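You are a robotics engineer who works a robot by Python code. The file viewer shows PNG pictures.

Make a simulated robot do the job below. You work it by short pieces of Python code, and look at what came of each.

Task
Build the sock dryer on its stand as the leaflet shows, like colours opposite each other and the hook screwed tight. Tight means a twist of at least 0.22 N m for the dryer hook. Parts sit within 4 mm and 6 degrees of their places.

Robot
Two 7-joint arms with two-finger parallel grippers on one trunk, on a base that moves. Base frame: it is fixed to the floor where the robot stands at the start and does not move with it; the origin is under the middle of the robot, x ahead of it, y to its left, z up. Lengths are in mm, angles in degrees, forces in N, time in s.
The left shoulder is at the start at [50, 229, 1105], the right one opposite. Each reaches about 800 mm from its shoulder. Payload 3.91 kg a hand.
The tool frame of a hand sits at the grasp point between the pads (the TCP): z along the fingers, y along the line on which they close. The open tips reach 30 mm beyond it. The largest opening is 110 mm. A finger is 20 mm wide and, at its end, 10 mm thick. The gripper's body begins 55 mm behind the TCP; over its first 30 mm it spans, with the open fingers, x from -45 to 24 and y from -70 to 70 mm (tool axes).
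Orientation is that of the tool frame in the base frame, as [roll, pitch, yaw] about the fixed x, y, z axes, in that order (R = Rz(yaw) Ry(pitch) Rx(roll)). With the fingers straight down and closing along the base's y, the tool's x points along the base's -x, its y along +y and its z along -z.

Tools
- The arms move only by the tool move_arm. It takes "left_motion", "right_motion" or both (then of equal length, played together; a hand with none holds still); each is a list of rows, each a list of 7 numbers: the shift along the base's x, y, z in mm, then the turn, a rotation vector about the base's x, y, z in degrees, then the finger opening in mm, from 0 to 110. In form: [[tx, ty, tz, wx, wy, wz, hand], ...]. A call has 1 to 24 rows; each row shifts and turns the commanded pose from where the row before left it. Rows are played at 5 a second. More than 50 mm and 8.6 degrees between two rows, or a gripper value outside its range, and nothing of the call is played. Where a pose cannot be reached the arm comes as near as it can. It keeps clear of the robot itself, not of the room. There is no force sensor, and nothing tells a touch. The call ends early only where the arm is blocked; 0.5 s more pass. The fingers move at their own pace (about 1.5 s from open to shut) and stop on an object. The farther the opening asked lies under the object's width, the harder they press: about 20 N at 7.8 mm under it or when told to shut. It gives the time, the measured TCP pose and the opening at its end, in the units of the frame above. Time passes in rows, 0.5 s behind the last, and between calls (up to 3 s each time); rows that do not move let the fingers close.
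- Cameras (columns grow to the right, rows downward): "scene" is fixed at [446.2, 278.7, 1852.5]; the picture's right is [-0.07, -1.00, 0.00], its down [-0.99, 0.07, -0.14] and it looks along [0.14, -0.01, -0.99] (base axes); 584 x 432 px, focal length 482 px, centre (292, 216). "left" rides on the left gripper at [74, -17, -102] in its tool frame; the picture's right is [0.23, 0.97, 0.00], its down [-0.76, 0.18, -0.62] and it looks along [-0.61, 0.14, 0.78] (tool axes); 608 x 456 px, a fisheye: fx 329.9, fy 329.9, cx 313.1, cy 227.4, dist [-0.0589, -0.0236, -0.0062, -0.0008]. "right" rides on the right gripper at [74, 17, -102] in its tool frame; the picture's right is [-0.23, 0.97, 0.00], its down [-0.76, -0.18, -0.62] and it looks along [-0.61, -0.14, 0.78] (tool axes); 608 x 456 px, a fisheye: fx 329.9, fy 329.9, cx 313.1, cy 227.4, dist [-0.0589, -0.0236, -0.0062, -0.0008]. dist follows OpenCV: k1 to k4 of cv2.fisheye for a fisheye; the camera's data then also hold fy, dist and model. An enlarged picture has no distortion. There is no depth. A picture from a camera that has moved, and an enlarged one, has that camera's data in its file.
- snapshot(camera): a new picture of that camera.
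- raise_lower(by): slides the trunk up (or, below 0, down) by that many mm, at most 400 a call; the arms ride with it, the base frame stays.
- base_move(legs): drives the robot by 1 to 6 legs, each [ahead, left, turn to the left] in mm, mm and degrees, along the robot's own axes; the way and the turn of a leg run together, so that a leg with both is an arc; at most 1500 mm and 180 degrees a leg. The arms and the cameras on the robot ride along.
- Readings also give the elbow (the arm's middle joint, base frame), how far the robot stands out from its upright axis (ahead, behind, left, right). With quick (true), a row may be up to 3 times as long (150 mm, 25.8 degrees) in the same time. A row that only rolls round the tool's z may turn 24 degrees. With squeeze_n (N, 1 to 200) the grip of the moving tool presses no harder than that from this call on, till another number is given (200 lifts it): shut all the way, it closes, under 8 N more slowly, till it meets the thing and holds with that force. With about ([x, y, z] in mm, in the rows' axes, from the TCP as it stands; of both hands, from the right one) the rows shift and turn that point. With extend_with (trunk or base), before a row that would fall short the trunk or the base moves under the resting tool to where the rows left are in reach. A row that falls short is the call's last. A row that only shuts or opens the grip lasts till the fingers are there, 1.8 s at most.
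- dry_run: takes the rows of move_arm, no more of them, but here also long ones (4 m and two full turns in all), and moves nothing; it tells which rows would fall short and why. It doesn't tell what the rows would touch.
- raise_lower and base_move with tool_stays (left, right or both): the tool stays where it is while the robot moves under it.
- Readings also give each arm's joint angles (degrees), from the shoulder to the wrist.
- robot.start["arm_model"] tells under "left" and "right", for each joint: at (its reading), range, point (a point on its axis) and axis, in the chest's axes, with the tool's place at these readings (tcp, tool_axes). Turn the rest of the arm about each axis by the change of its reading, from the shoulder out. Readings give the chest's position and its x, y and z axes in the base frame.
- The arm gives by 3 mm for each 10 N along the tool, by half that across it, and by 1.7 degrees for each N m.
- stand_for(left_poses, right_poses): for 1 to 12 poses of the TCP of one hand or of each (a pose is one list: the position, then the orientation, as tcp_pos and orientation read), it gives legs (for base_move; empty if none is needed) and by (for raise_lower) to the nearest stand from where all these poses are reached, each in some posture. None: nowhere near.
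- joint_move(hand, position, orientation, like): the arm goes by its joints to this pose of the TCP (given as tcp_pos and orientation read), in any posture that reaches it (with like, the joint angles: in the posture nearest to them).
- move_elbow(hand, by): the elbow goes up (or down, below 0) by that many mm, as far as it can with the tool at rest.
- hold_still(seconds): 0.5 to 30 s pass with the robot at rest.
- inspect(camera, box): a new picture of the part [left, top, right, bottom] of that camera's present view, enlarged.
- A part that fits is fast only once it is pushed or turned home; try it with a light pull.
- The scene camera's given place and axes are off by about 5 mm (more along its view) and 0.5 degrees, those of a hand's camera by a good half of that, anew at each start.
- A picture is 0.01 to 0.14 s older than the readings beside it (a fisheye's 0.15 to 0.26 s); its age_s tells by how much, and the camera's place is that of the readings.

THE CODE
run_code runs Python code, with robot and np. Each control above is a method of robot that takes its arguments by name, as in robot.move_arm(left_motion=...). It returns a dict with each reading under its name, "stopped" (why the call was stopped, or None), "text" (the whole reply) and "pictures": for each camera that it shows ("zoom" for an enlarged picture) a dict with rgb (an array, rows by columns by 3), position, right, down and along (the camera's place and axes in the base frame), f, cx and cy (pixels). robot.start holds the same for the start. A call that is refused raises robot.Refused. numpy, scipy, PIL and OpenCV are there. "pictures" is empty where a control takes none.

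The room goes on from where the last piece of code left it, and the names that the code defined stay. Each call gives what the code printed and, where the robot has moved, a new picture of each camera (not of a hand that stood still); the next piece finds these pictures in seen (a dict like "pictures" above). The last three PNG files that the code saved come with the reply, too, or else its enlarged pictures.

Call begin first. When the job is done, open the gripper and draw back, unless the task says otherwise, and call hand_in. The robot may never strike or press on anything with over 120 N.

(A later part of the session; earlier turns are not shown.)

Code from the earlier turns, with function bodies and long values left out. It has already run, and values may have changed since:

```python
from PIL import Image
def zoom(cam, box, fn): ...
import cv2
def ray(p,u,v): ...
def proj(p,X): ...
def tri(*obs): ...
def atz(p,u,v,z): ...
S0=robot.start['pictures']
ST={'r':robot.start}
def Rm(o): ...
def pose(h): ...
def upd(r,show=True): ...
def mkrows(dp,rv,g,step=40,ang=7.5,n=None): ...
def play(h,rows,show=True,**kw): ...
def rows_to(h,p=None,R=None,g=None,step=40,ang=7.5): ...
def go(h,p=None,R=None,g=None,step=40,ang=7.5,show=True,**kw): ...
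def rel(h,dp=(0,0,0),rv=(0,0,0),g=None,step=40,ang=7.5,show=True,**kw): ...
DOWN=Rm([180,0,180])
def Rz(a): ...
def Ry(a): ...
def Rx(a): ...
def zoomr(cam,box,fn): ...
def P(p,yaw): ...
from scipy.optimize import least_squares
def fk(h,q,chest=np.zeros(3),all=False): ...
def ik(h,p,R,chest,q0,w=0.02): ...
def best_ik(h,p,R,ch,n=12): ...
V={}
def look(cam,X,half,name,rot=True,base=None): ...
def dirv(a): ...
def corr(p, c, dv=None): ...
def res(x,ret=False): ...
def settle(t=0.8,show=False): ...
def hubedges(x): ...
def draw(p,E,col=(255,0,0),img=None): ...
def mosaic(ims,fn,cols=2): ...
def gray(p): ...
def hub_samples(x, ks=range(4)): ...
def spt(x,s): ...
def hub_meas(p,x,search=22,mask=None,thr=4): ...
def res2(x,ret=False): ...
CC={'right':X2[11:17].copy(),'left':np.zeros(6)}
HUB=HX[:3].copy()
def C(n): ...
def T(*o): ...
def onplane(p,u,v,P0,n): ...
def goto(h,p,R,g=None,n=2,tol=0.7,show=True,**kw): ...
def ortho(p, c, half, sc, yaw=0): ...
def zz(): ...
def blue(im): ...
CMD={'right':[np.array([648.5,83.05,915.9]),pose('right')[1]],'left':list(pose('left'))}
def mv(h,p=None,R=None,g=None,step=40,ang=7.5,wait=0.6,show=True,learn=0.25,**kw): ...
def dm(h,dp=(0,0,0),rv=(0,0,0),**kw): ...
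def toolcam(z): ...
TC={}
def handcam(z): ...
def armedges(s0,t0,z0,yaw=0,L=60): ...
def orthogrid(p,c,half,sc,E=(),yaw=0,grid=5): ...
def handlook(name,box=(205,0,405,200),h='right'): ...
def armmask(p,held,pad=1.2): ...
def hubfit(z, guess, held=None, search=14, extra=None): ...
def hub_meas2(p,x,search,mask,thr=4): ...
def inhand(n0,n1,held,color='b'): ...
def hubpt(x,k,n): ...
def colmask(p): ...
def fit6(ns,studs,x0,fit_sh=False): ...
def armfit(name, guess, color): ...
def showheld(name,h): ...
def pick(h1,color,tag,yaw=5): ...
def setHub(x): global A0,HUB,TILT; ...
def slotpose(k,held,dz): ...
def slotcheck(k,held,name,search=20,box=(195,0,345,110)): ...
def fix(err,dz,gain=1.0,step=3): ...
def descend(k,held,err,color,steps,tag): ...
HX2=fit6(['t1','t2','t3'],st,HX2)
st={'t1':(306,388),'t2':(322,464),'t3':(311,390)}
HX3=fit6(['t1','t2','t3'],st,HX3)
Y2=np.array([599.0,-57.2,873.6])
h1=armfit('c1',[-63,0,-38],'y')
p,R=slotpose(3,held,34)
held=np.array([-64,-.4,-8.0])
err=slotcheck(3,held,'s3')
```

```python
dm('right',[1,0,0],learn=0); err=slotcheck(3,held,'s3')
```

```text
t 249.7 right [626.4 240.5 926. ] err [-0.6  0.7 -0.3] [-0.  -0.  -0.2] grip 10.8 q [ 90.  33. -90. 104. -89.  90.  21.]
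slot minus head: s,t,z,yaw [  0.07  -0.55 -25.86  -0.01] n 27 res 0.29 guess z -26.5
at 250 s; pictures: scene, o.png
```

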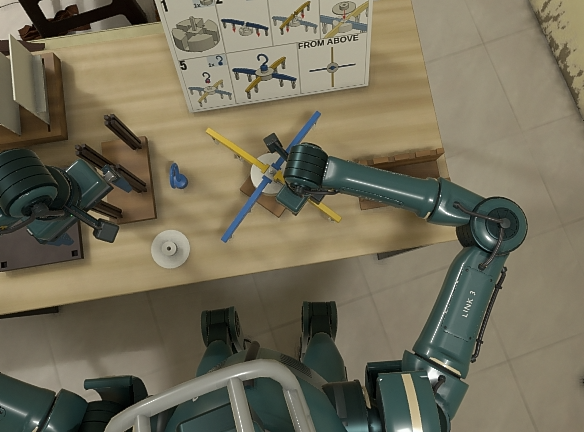

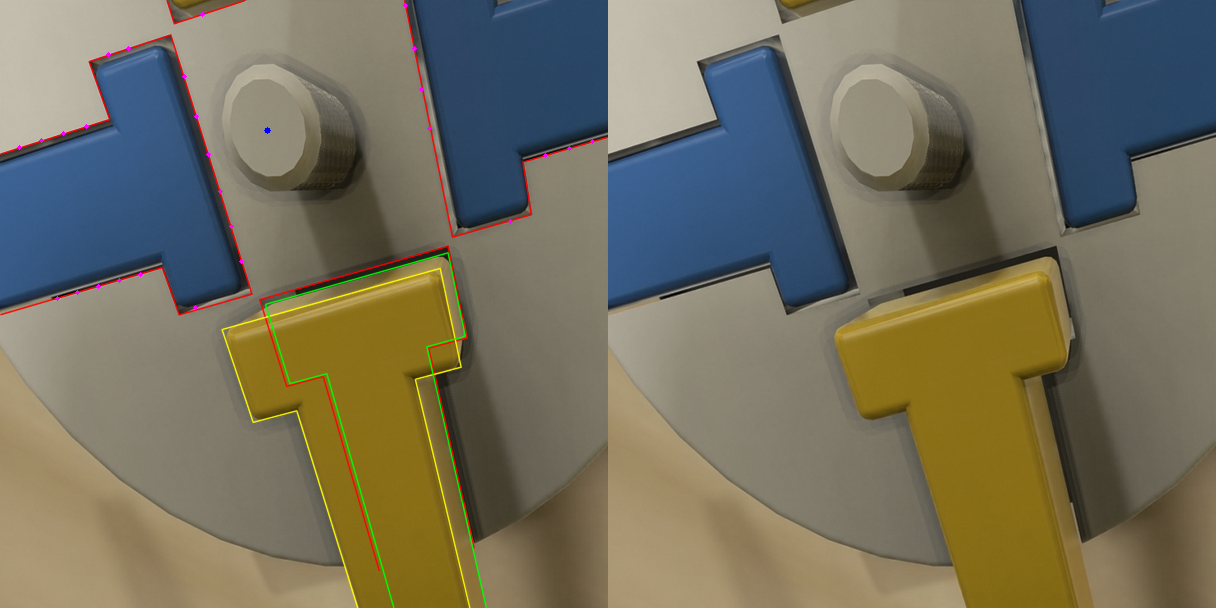

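```python
dm('right',[0,0,-1],[0,0,0.3],learn=0); err=slotcheck(3,held,'s3')
```

```text
t 250.7 right [625.7 240.4 925.5] err [-1.3  0.6  0.2] [-0.   0.1  0.2] grip 10.8 q [ 90.  33. -90. 104. -90.  90.  21.]
slot minus head: s,t,z,yaw [  0.09   0.12 -24.46  -0.49] n 31 res 0.23 guess z -25.5
at 251 s; pictures: scene, o.png
```

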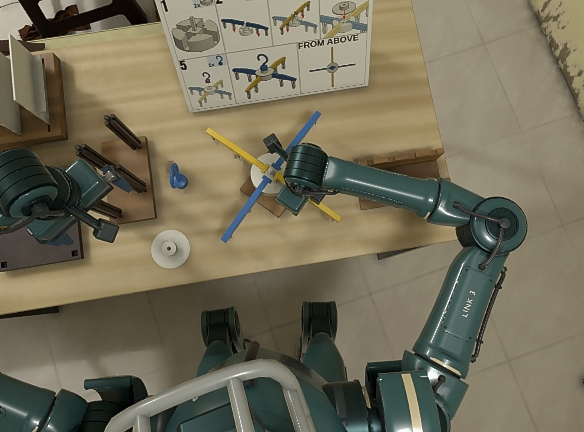

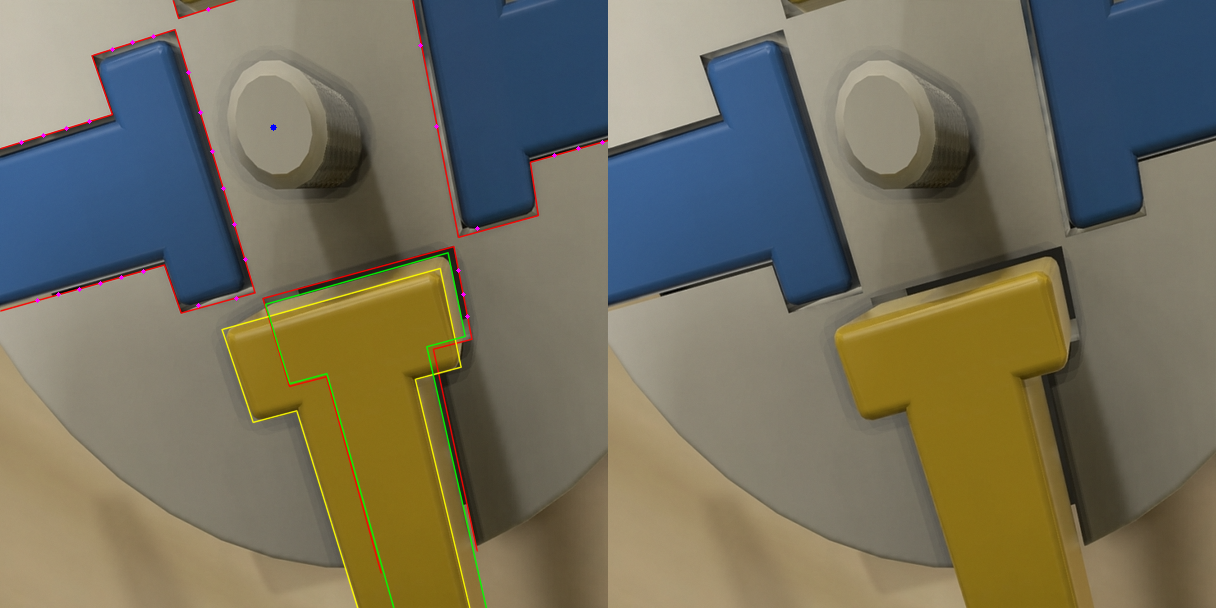

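```python
err=descend(3,held,err,'y',[4,4,7,7],'d')
```

```text
t 252.2 right [626.3 241.3 920.8] err [-0.7  1.6 -0.5] [-0.1  0.1  0.1] grip 10.8 q [ 90.  33. -90. 104. -90.  90.  21.]
slot minus head: s,t,z,yaw [  0.16  -0.16 -21.24  -0.37] n 26 res 0.44 guess z -21.5
 held [-63.9  -0.3  -8. ]
t 253.5 right [628.9 239.8 919.6] err [2.  0.1 2.3] [-0.   0.1  0.1] grip 10.8 q [ 90.  33. -90. 104. -90.  90.  20.]
slot minus head: s,t,z,yaw [  0.65  -0.53 -17.29  -0.01] n 31 res 0.26 guess z -17.5
 held [-63.9  -0.3  -8. ]
t 255.3 right [627.4 240.  909.9] err [ 0.7  0.3 -0.4] [-0.   0.1  0.1] grip 10.8 q [ 89.  33. -91. 104. -91.  89.  20.]
slot minus head: s,t,z,yaw [ 0.57  0.87 -9.24  0.03] n 27 res 0.15 guess z -10.5
 held [-63.9  -0.3  -8. ]
t 257.1 right [627.1 240.5 903.5] err [0.3 1.1 0.2] [-0.   0.1  0.1] grip 10.8 q [ 88.  33. -91. 104. -92.  88.  21.]
slot minus head: s,t,z,yaw [ 0.02  0.16 -2.63  0.  ] n 26 res 0.43 guess z -3.5
 held [-64.   -0.3  -8. ]
at 257 s; pictures: scene, right, o.png
```

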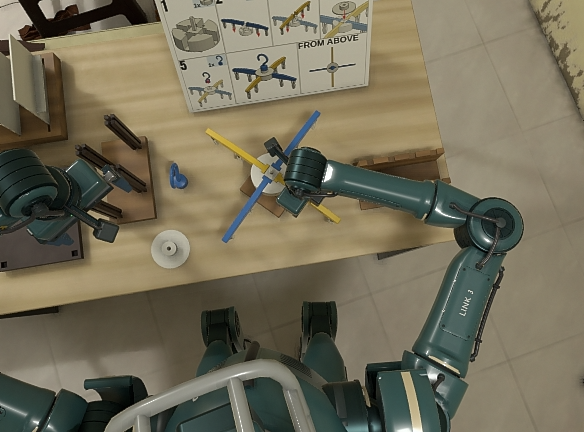

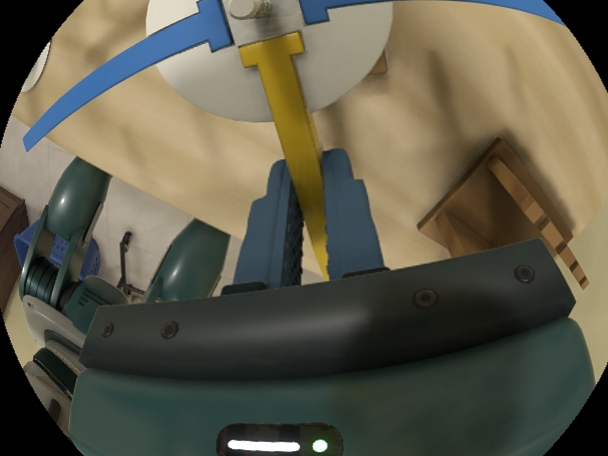

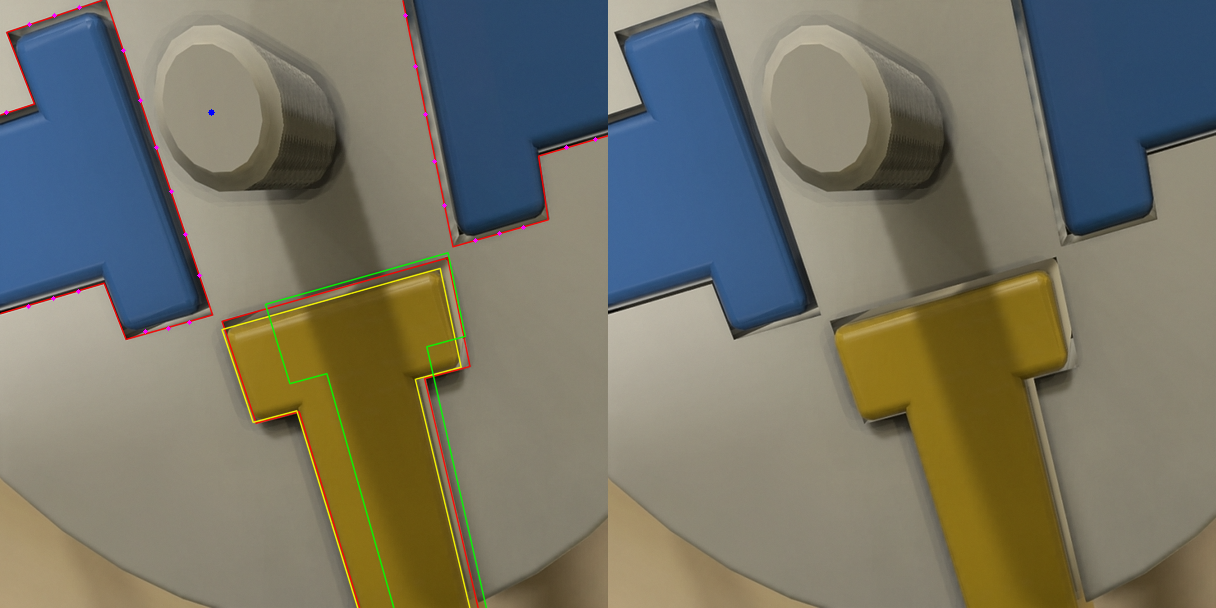

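```python
err=descend(3,held,err,'y',[3,2],'e')
```

```text
t 258.5 right [628.1 239.8 900.2] err [ 1.3  0.4 -0.1] [-0.  -0.   0.1] grip 10.8 q [ 88.  33. -91. 104. -92.  88.  20.]
slot minus head: s,t,z,yaw [ 0.27 -0.55  0.01  0.12] n 35 res 0.26 guess z -0.5
 held [-64.   -0.3  -8. ]
t 259.8 right [626.1 240.9 900.5] err [-0.6  1.4  2.2] [ 0.1 -0.1  0.2] grip 10.8 q [ 88.  33. -91. 104. -92.  88.  20.]
slot minus head: s,t,z,yaw [-0.05  0.84  2.69  0.05] n 18 res 0.3 guess z 1.5
 held [-64.   -0.3  -8. ]
at 260 s; pictures: scene, o.png
```

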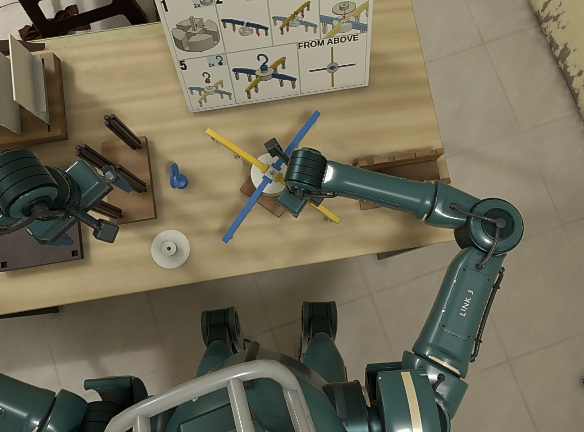

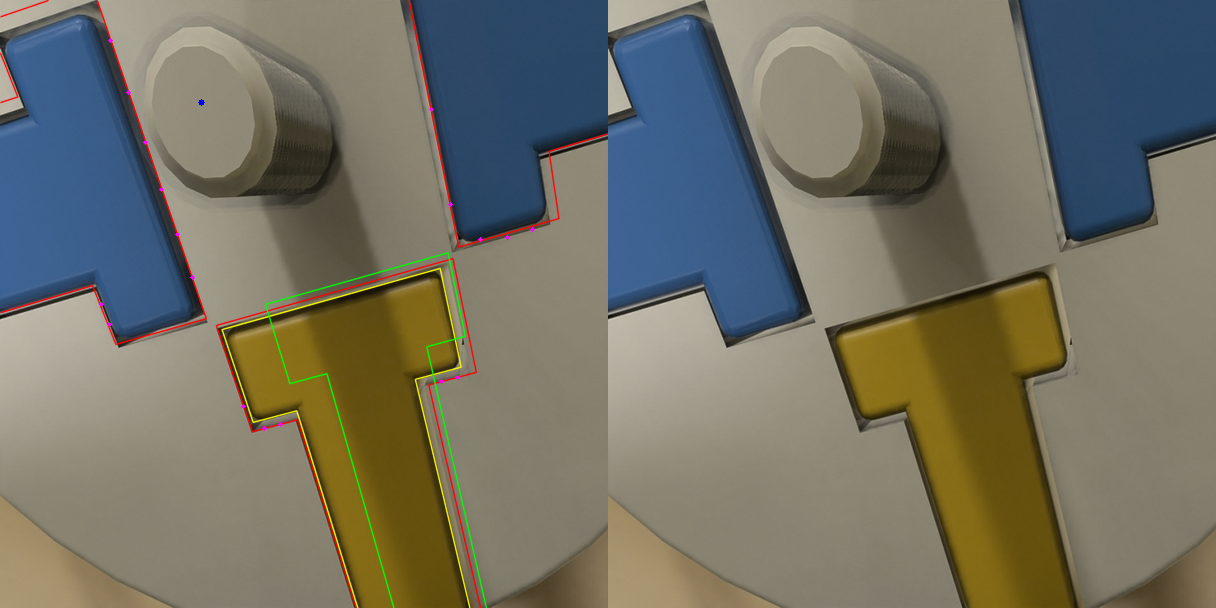

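```python
dm('right',[0,0,1.5],learn=0,wait=0,show=False)
mv('right',g=30,learn=0)
dm('right',[0,0,50],step=10,wait=0,show=False)
mv('right',HUB+25*dirv(-130)+[0,0,100],Rz(-130)*DOWN)
z=look('right',HUB,78,'t1')
mv('right',HUB-25*dirv(-40)+[0,0,80],Rz(-40)*Ry(-25)*DOWN)
z=look('right',HUB,85,'t2')
mv('right',HUB+25*dirv(-40)+[0,0,100],Rz(-40)*DOWN)
z=look('right',HUB,78,'t3')
mv('right',[620,60,1050],Rz(0)*DOWN)
mosaic([V[n]['rgb'] for n in('t1','t2','t3')],'o.png')
```

```text
t 261.3 right [626.2 241.5 899.5] err [-0.5  2.  -0.3] [ 0.1 -0.1 -0. ] grip 29.9 q [ 88.  33. -91. 104. -92.  88.  21.]
t 264.2 right [657.9 279.7 990. ] err [-1.8  0.6 -2.1] [ 0.2 -0.1  0.1] grip 29.9 q [ 96.  24. -86.  92. -84.  97.  19.]
t 267.8 right [657.5 315.  973.1] err [0.9 0.7 1. ] [ 0.3 -0.1  0.1] grip 29.9 q [ 101.   12.  -96.   97. -101.   99.  -57.]
t 269.6 right [694.3 282.1 992.2] err [-0.6 -0.   0.1] [-0.   0.1  0.1] grip 29.9 q [ 97.  20. -87.  81. -85.  97. -78.]
t 272.0 right [ 620.5   62.3 1049.9] err [ 0.5  2.3 -0.1] [ 0.   0.1 -0. ] grip 29.9 q [  99.   58.  -78.  105.  -80.  108. -132.]
at 272 s; pictures: scene, right, t2.png, t3.png, o.png
```

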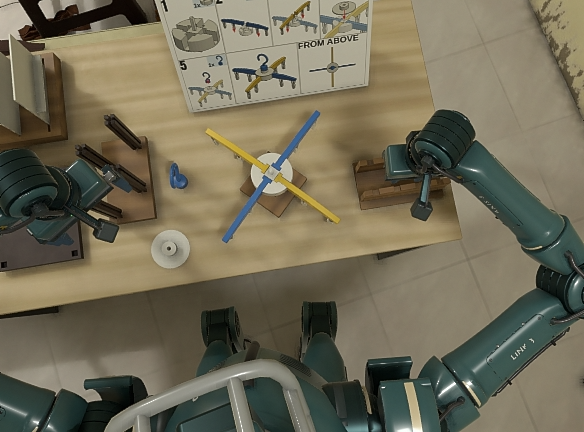

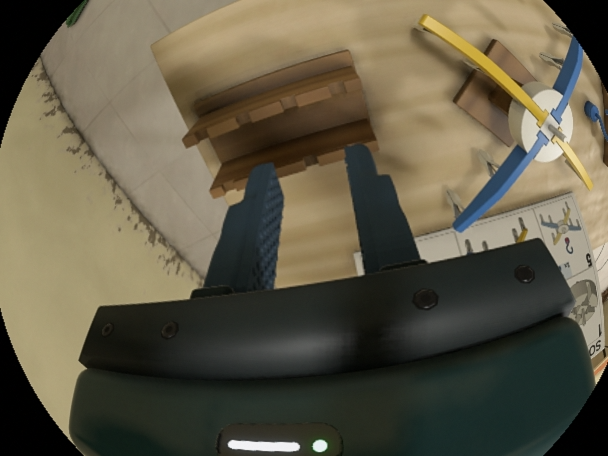

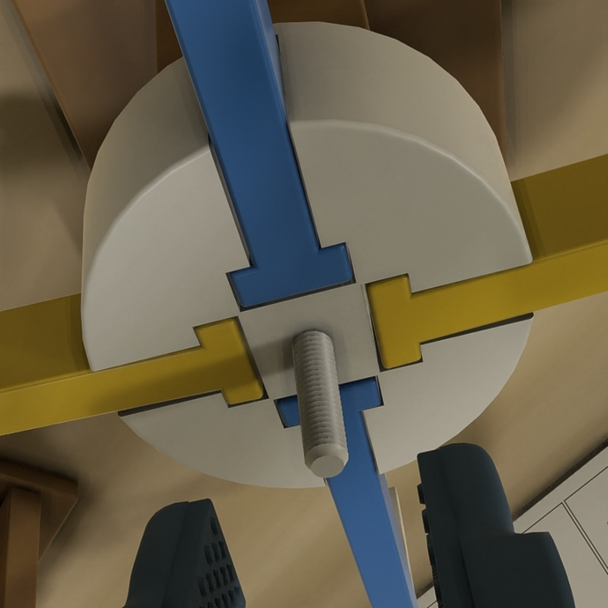

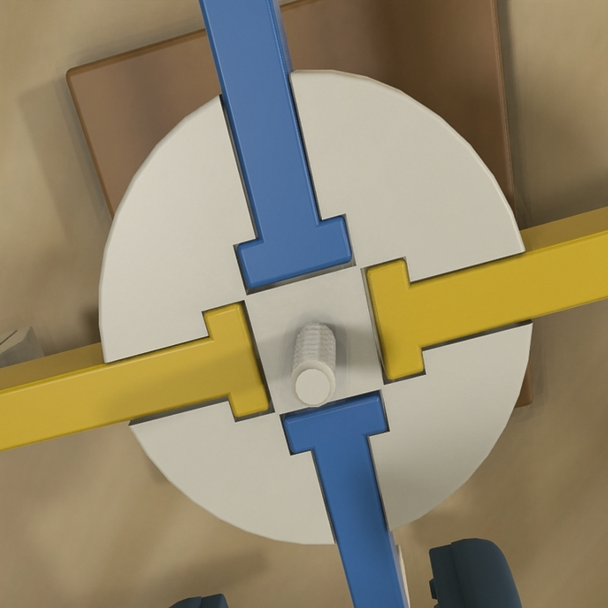

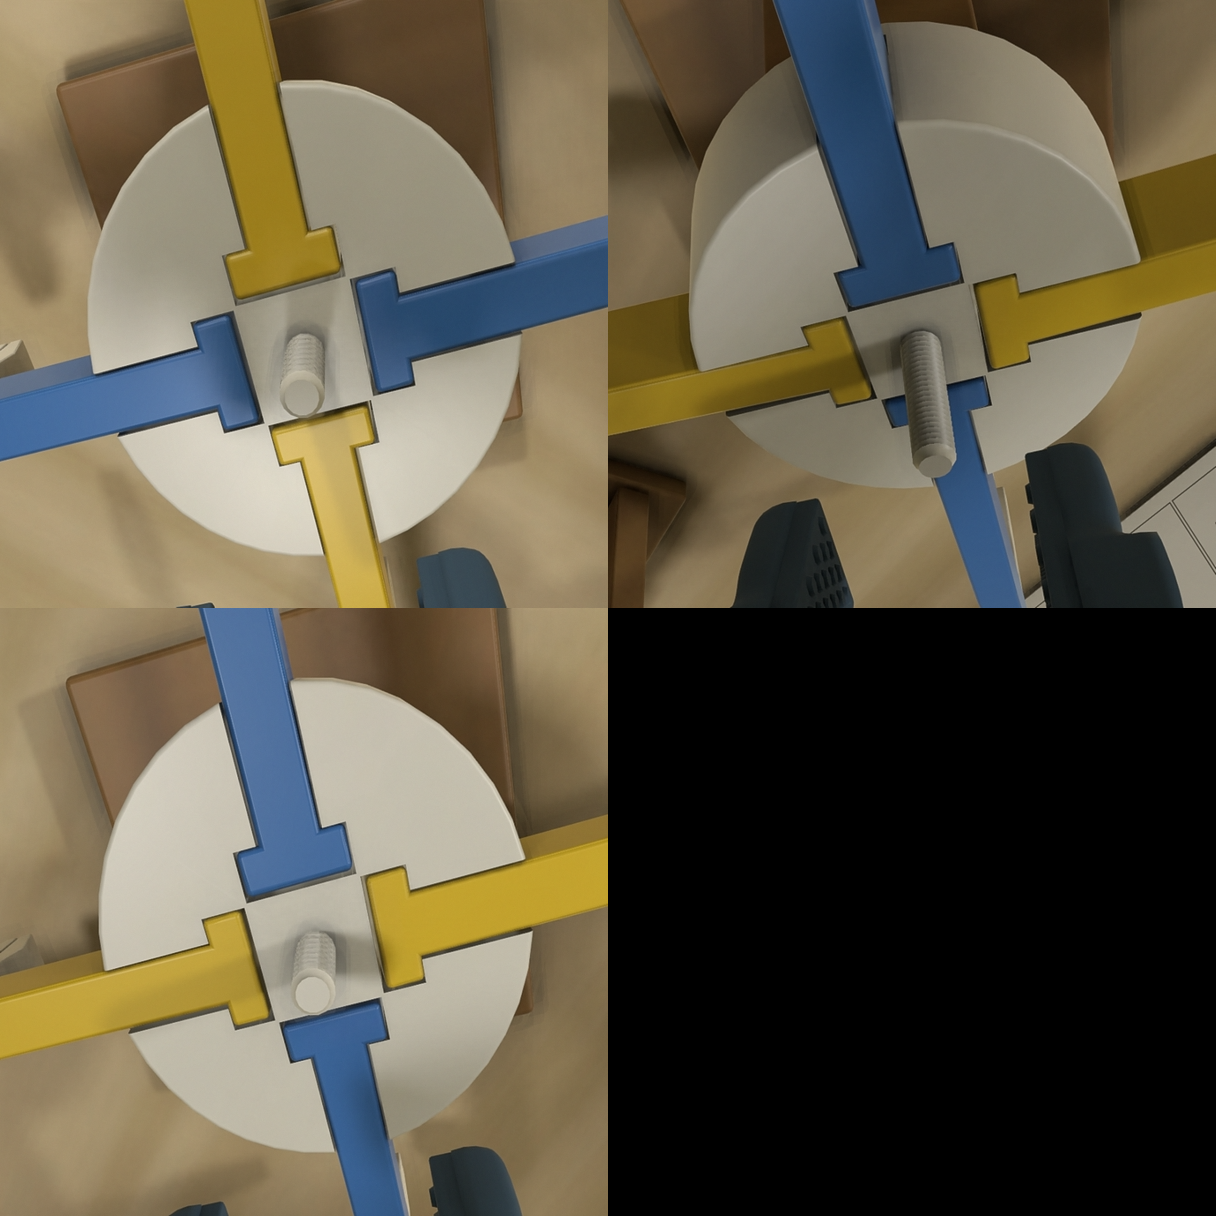

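```python
st={'t1':(300,399),'t2':(326,467),'t3':(313,387)}
HX4=fit6(['t1','t2','t3'],st,HX3); setHub(HX4)
CMD['left']=list(pose('left'))
mv('left',[620,380,1120],Rz(20)*DOWN,wait=0,show=False)
mv('left',HUB+[-35,0,75],Ry(-25)*DOWN); look('left',HUB,85,'l1')
mv('left',HUB+25*dirv(-30)+[0,0,100],Rz(-30)*DOWN); look('left',HUB,78,'l2')
mv('left',HUB+25*dirv(50)+[0,0,100],Rz(50)*DOWN); look('left',HUB,78,'l3')
mv('left',HUB+25*dirv(140)+[0,0,100],Rz(140)*DOWN); look('left',HUB,78,'l4')
mv('left',HUB+25*dirv(225)+[0,0,100],Rz(225)*DOWN); look('left',HUB,78,'l5')
mv('left',HUB+10*dirv(140)+[0,0,190],Rz(140)*DOWN); look('left',HUB,58,'l6')
mv('left',HUB+20*dirv(90)+[0,0,80],Rz(90)*Ry(18)*DOWN); look('left',HUB,88,'l7')
GL=['l1','l2','l3','l4','l5','l6','l7']
ims=[draw(C(n),hubedges(HX4)) for n in GL]
mosaic(ims[:4],'m1.png');mosaic(ims[4:],'m2.png')
```

```text
[675.9  298.23 892.65 -39.27   0.01  -0.06  30.04] {'t1': 45, 't2': 55, 't3': 48} 0.14
t 275.4 left [637.9 299.1 968.7] err [-3.   0.9  1.1] [-0.2  0.1 -0.3] grip 110.2 q [ 114.    6. -107.  100.  -95.   73.  -85.]
t 277.6 left [699.1 285.3 992. ] err [ 1.5 -0.4 -0.6] [-0.2  0.1  0.1] grip 110.2 q [ 105.   -2.  -99.   61.  -72.   89. -148.]
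t 280.7 left [693.1 318.3 991.1] err [ 1.1  0.9 -1.5] [ 0.1 -0.2  0.1] grip 110.2 q [ 110.    4. -106.   70.  -66.   84.  -68.]
t 284.2 left [654.4 316.1 992.3] err [-2.4  1.8 -0.3] [-0.1 -0.1  0. ] grip 110.2 q [ 120.    3. -116.   80.  -55.   75.   24.]
t 287.5 left [658.8 281.5 991.3] err [ 0.6  0.9 -1.3] [ 0. -0.  0.] grip 110.2 q [ 125.   -7. -126.   72.  -42.   70.  104.]
t 290.9 left [ 668.4  306.1 1081.2] err [ 0.2  1.4 -1.4] [-0.1 -0.   0.1] grip 110.2 q [ 122.    1. -108.   67.  -54.   89.   20.]
t 293.6 left [675.7 316.6 971.7] err [-0.2 -1.6 -0.9] [ 0.1  0.1 -0. ] grip 110.2 q [ 106.   16. -103.   84.  -66.   67.  -27.]
at 294 s; pictures: scene, left, l7.png, m1.png, m2.png
```

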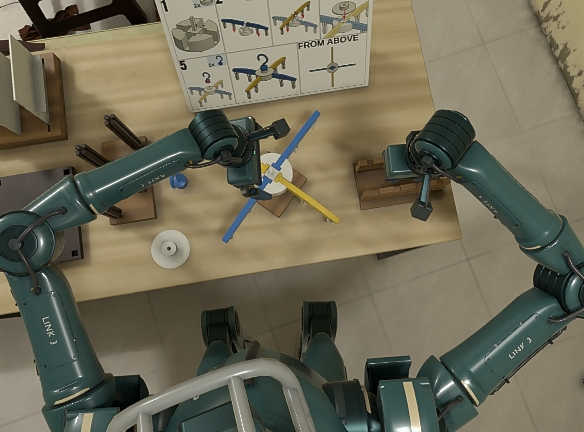

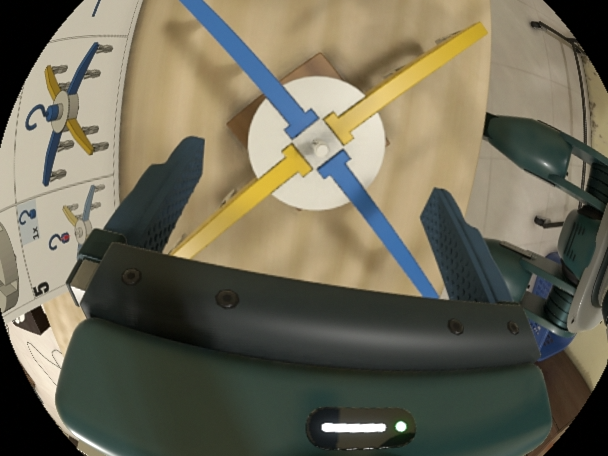

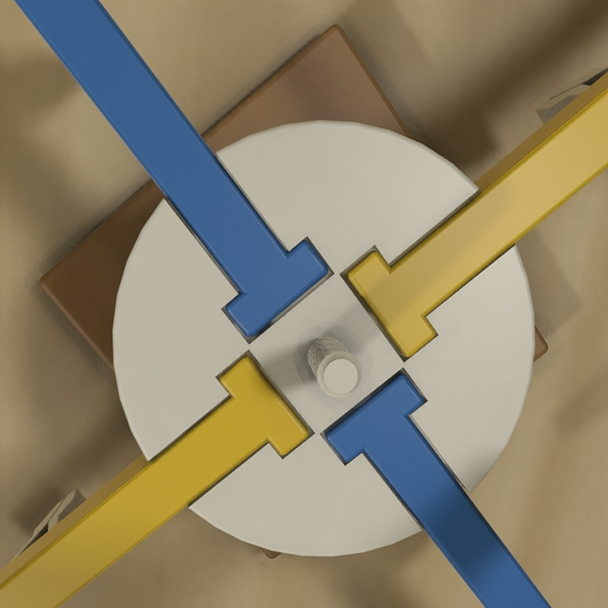

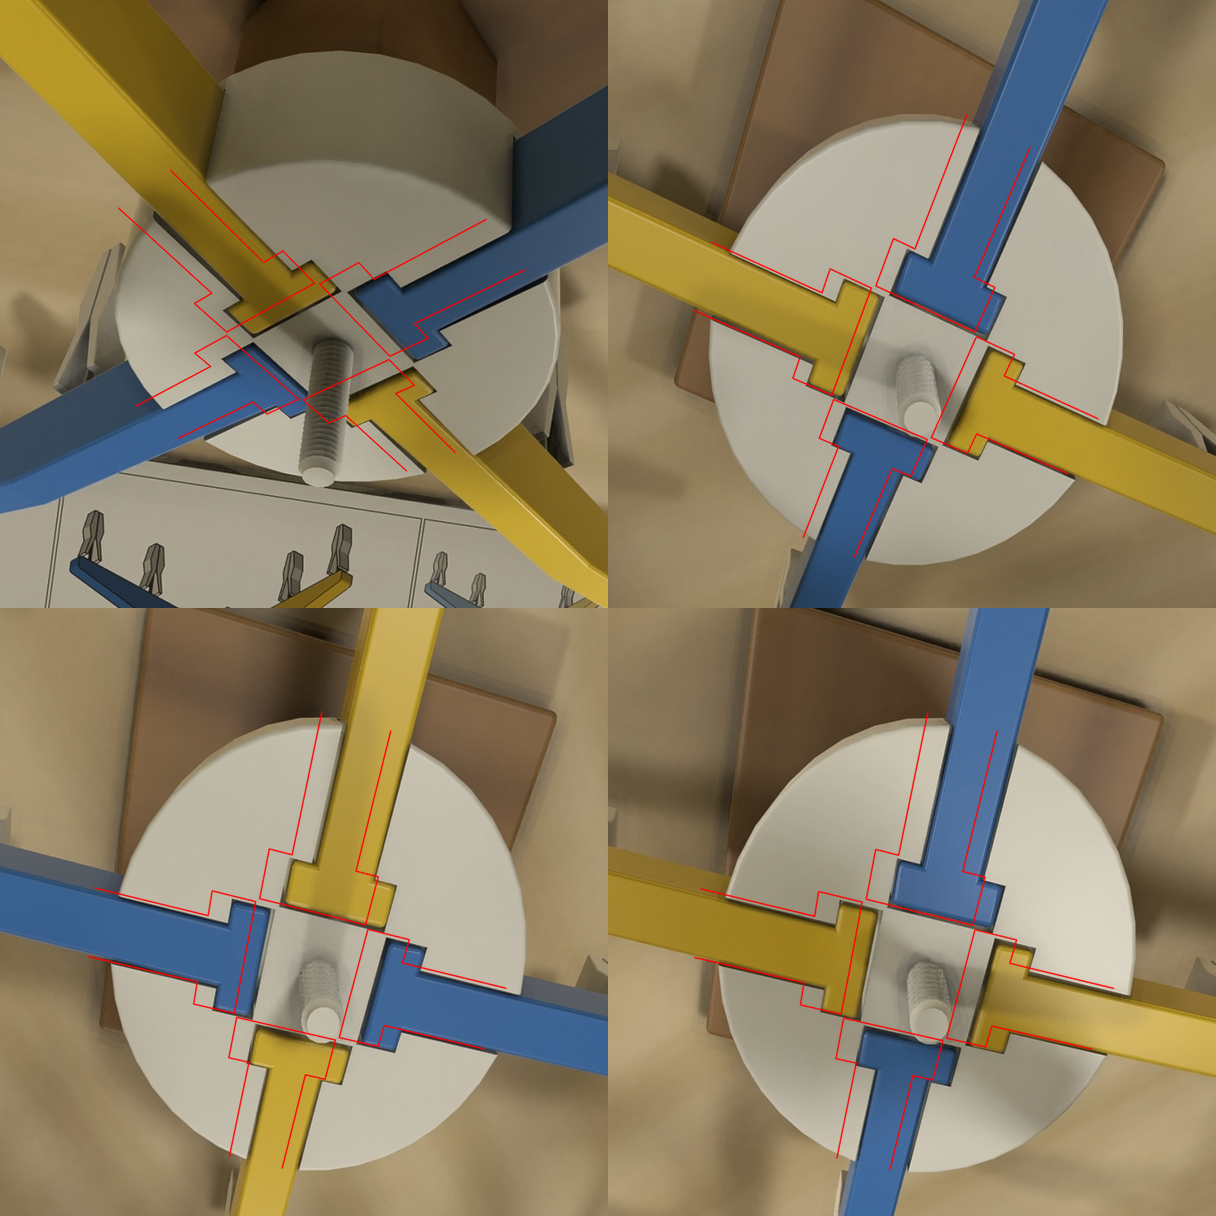

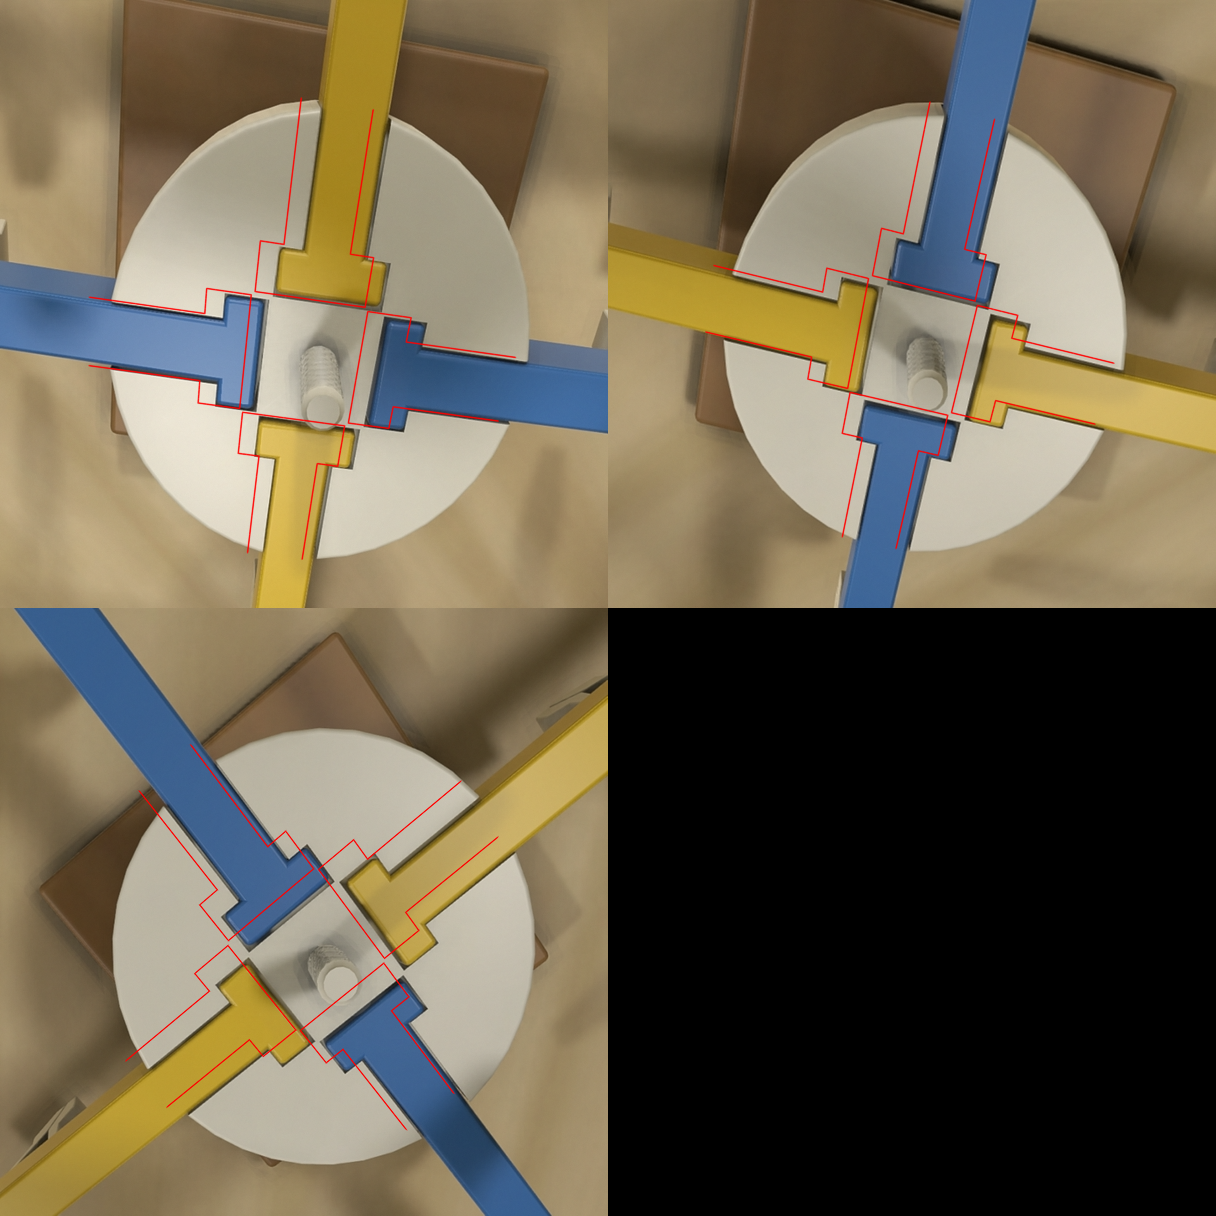

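```python
studs={'l1':(318,476),'l2':(312,414),'l3':(321,414),'l4':(320,413),'l5':(322,411),'l6':(320,391),'l7':(340,376)}
def nomask(p): return np.zeros(p['rgb'].shape[:2],np.uint8)
cl=np.zeros(6)
for it,sr in enumerate((30,6)):
    Ms={n:hub_meas2(corr(V[n],cl),HX4,sr,nomask(V[n])) for n in GL}
    def f(v):
        y=HX4.copy(); y[:4]+=v[6:10]; out=[]
        Cn={(k,a):hubpt(y,k,a) for k in range(4) for a in('O+','O-','N+','N-','T+','T-','I+','I-')}
        for i,n in enumerate(GL):
            p=corr(V[n],v[:6],v[10+6*i:16+6*i]); M=Ms[n]
            P3=np.array([Cn[s[0],s[1]]*(1-s[3])+Cn[s[0],s[2]]*s[3] for s,_,_ in M])
            out+=list(((proj(p,P3)-np.array([m[1] for m in M]))*np.array([m[2] for m in M])).sum(1))
            out+=list(1.5*(proj(p,hubpt(y,0,'S'))[0]-studs[n]))
        return np.r_[out,(v[10:].reshape(-1,6)/np.array([.7,.7,.7,.1,.1,.1])).ravel(),v[:3]/3,v[3:6]/.3,v[6:10]/np.array([1,1,1,.3])]
    s=least_squares(f,np.r_[cl,np.zeros(4+6*len(GL))],loss='soft_l1'); cl=s.x[:6]
    print(s.x[:10].round(2),{n:len(m) for n,m in Ms.items()},np.median(np.abs(s.fun)).round(2))
print(s.x[10:].reshape(-1,6).round(2))
CC['left']=cl.copy()
M_=np.mean([V[n]['tcp'][1].inv().as_matrix()@np.stack([V[n][k] for k in('right','down','along')],1) for n in GL],0)
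u_,_,vt=np.linalg.svd(M_); M_=u_@vt
TC['left']={k:M_[:,i] for i,k in enumerate(('right','down','along'))}
mv('left',[600,420,1060],Rz(90)*DOWN,wait=0,show=False)
mv('left',[545,470,980],Rz(90)*DOWN)
CAP=np.array([545,541,800.])
look('left',CAP,70,'k1');
```

```text
[ 0.17 -2.54 -0.83  0.4   0.14 -0.    0.02  0.37 -0.05 -0.09] {'l1': 124, 'l2': 128, 'l3': 127, 'l4': 128, 'l5': 124, 'l6': 128, 'l7': 128} 0.16
[ 0.15 -2.73 -0.9   0.35  0.14 -0.01  0.02  0.38 -0.04 -0.09] {'l1': 125, 'l2': 128, 'l3': 125, 'l4': 126, 'l5': 128, 'l6': 128, 'l7': 128} 0.16
[[-0.68 -1.01  0.63 -0.03 -0.11  0.03]
 [ 0.17  1.44 -0.12  0.04  0.02  0.06]
 [ 0.17  0.32 -0.11 -0.02 -0.    0.02]
 [ 0.08  0.7  -0.8   0.03 -0.05 -0.05]
 [ 0.03 -0.12  0.46  0.   -0.    0.03]
 [-0.52 -0.47  0.6  -0.07  0.01 -0.06]
 [ 0.6  -0.74 -0.88  0.01 -0.02 -0.03]]
t 296.4 left [545.8 469.  983.3] err [ 0.8 -1.   3.3] [0.1 0.2 0.1] grip 110.2 q [ 121.   39. -110.  122.  -70.   78.  -13.]
at 296 s; pictures: scene, left, k1.png
```

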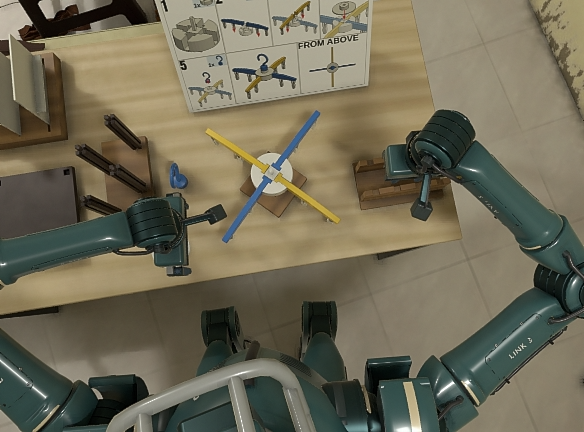

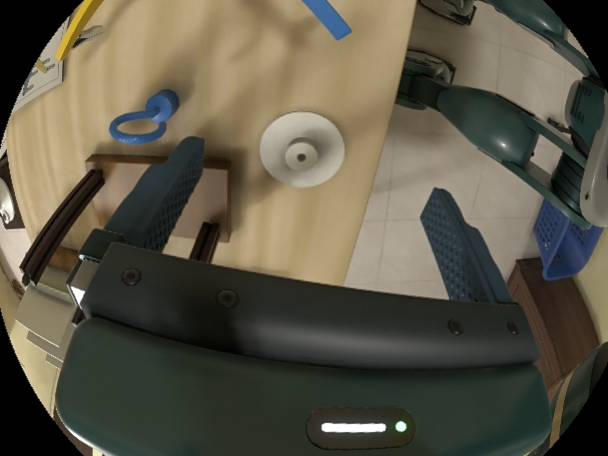

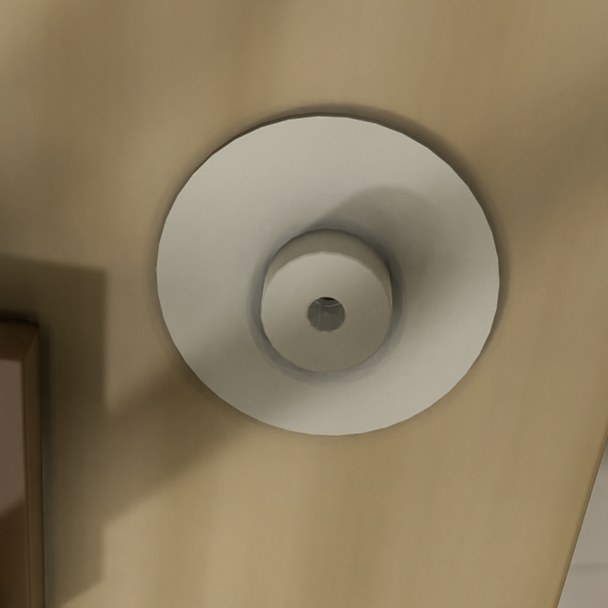

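```python
look('left',[690,513,810],50,'hk1')
sc=zoom('scene',[60,100,200,240],'sc.png'); sc['cam']='scene'; V['sc']=sc
for uv in [(120,213),(143,189),(137,145),(156,218),(147,136)]: print(uv,atz(S0['scene'],*uv,790))
for uv in [(85,202),(80,151),(113,169),(109,118)]: print(uv,atz(S0['scene'],*uv,1000))
mv('left',[500,500,960],Rz(10)*DOWN)
look('left',CAP,70,'k2'); look('left',[690,513,810],50,'hk2')
mosaic([V[n]['rgb'] for n in('k1','k2','hk1','hk2')],'o.png')
Image.fromarray(sc['rgb']).save('sc.png')
```

```text
(120, 213) [632.  649.7 790. ]
(143, 189) [682.7 596.8 790. ]
(137, 145) [785.8 607.3 790. ]
(156, 218) [614.8 570.  790. ]
(147, 136) [805.3 583.9 790. ]
(85, 202) [ 619.9  638.6 1000. ]
(80, 151) [ 715.1  646.3 1000. ]
(113, 169) [ 677.   587.1 1000. ]
(109, 118) [ 773.8  592.3 1000. ]
t 299.5 left [501.3 499.6 959. ] err [ 1.3 -0.4 -1. ] [-0.2  0.1 -0.1] grip 110.2 q [ 114.   49. -106.  134.  -76.   81.  -88.]
at 299 s; pictures: scene, left, hk2.png, o.png, sc.png
```

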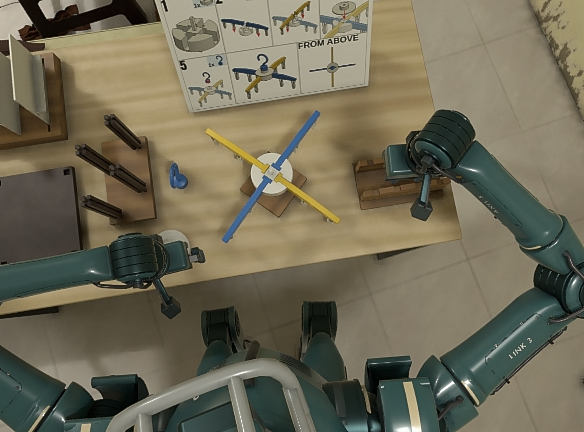

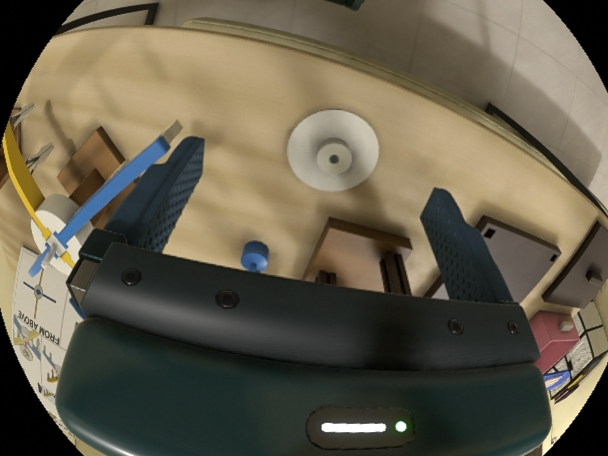

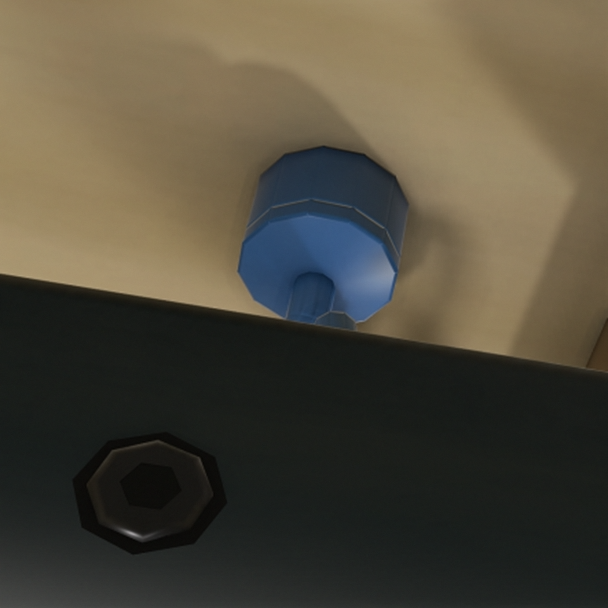

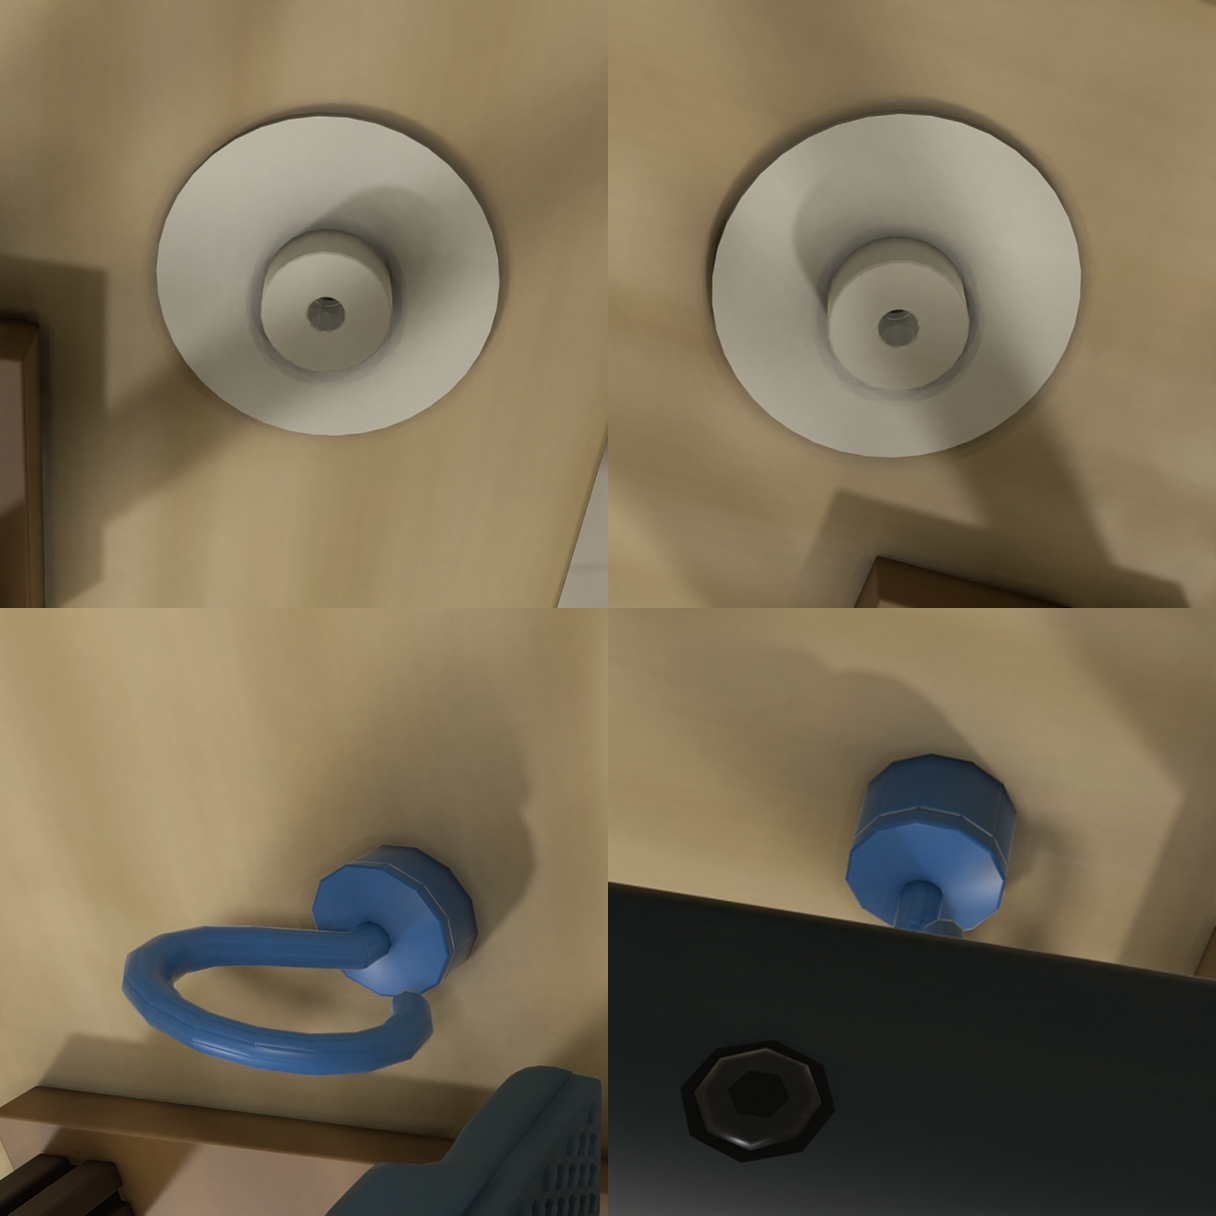

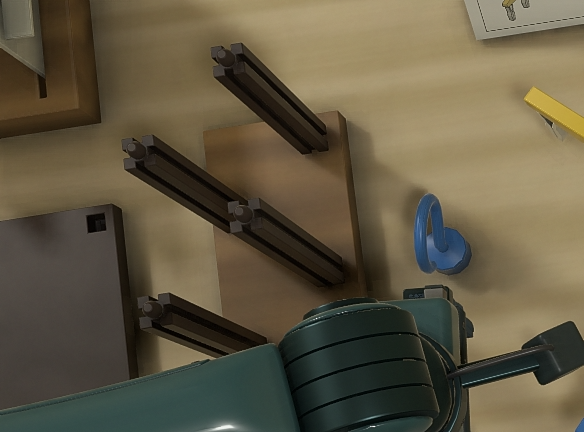

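```python
def circ(c,r,n=48,a0=0,a1=360): return np.array([np.array(c)+r*dirv(a) for a in np.linspace(a0,a1,n)])
def drawc(p,cs,img=None,col=(255,0,0)):
    im=np.ascontiguousarray(p['rgb'].copy() if img is None else img)
    for P3 in cs: cv2.polylines(im,[np.round(proj(p,P3)*16).astype(np.int32)],False,col,1,cv2.LINE_AA,4)
    return im
print('hole',T(('k1',326,314),('k2',290,328)))
def fitcirc(obsd,x0):
    def f(v): return np.concatenate([[np.linalg.norm(atz(C(n),u,w,v[2])[:2]*0+onplane(C(n),u,w,[0,0,v[2]],np.array([0,0,1.]))[:2]-v[:2])-v[3] for u,w in pts] for n,pts in obsd.items()])
    s=least_squares(f,x0); return s.x.round(2),np.abs(s.fun).max().round(2)
print('disc',fitcirc({'k1':[(157,272),(499,282),(322,116),(330,435),(205,160),(450,160),(205,385),(450,388)],'k2':[(104,290),(473,278),(292,113),(292,457),(160,160),(425,160),(160,410),(420,405)]},[545,541,785,43]))
print('boss',fitcirc({'k1':[(261,312),(392,314),(326,252),(326,373)],'k2':[(220,326),(361,324),(290,260),(290,391)]},[545,541,800,15]))
print('hole',fitcirc({'k1':[(307,314),(345,314),(326,297),(326,332)],'k2':[(270,328),(310,328),(290,310),(290,347)]},[545,541,800,4]))
print('hook stem foot',T(('hk1',374,332),('hk2',313,287)))
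```

```text
hole (array([546.7, 537. , 795.1]), [0.3, 0.3])
disc (array([546.6 , 537.31, 779.9 ,  43.5 ]), np.float64(0.96))
boss (array([546.55, 537.06, 795.24,  16.06]), np.float64(0.36))
hole (array([546.68, 537.02, 795.51,   4.61]), np.float64(0.29))
hook stem foot (array([696.9, 507.4, 803. ]), [0.6, 0.6])
at 299 s; pictures: none, as the robot has not moved
```

```python
CAP=np.array([546.6,537.1,795.3])
mv('left',CAP+[0,0,110],Rz(10)*DOWN,g=52,wait=0,show=False)
mv('left',CAP+[0,0,45],step=12)
print(ST['r']['left_elbow'])
def lhand(name,box=(213,40,413,240)): return handlook(name,box,'left')
def circE(c,r): P_=circ(c,r,40); return list(zip(P_[:-1],P_[1:]))
lhand('k3'); Image.fromarray(orthogrid(handcam(V['k3']),np.array([0,0,-45.]),30,10,circE([0,0,-45],16)+circE([0,0,-45],4.6))).save('o.png')
```

```text
t 302.9 left [545.6 538.4 839.1] err [-1.   1.3 -1.2] [-0.1  0.2 -0.2] grip 52.2 q [  99.   52. -117.  125.  -96.   71.  -97.]
[447.4, 807.8, 1126.8]
at 303 s; pictures: scene, left, o.png
```

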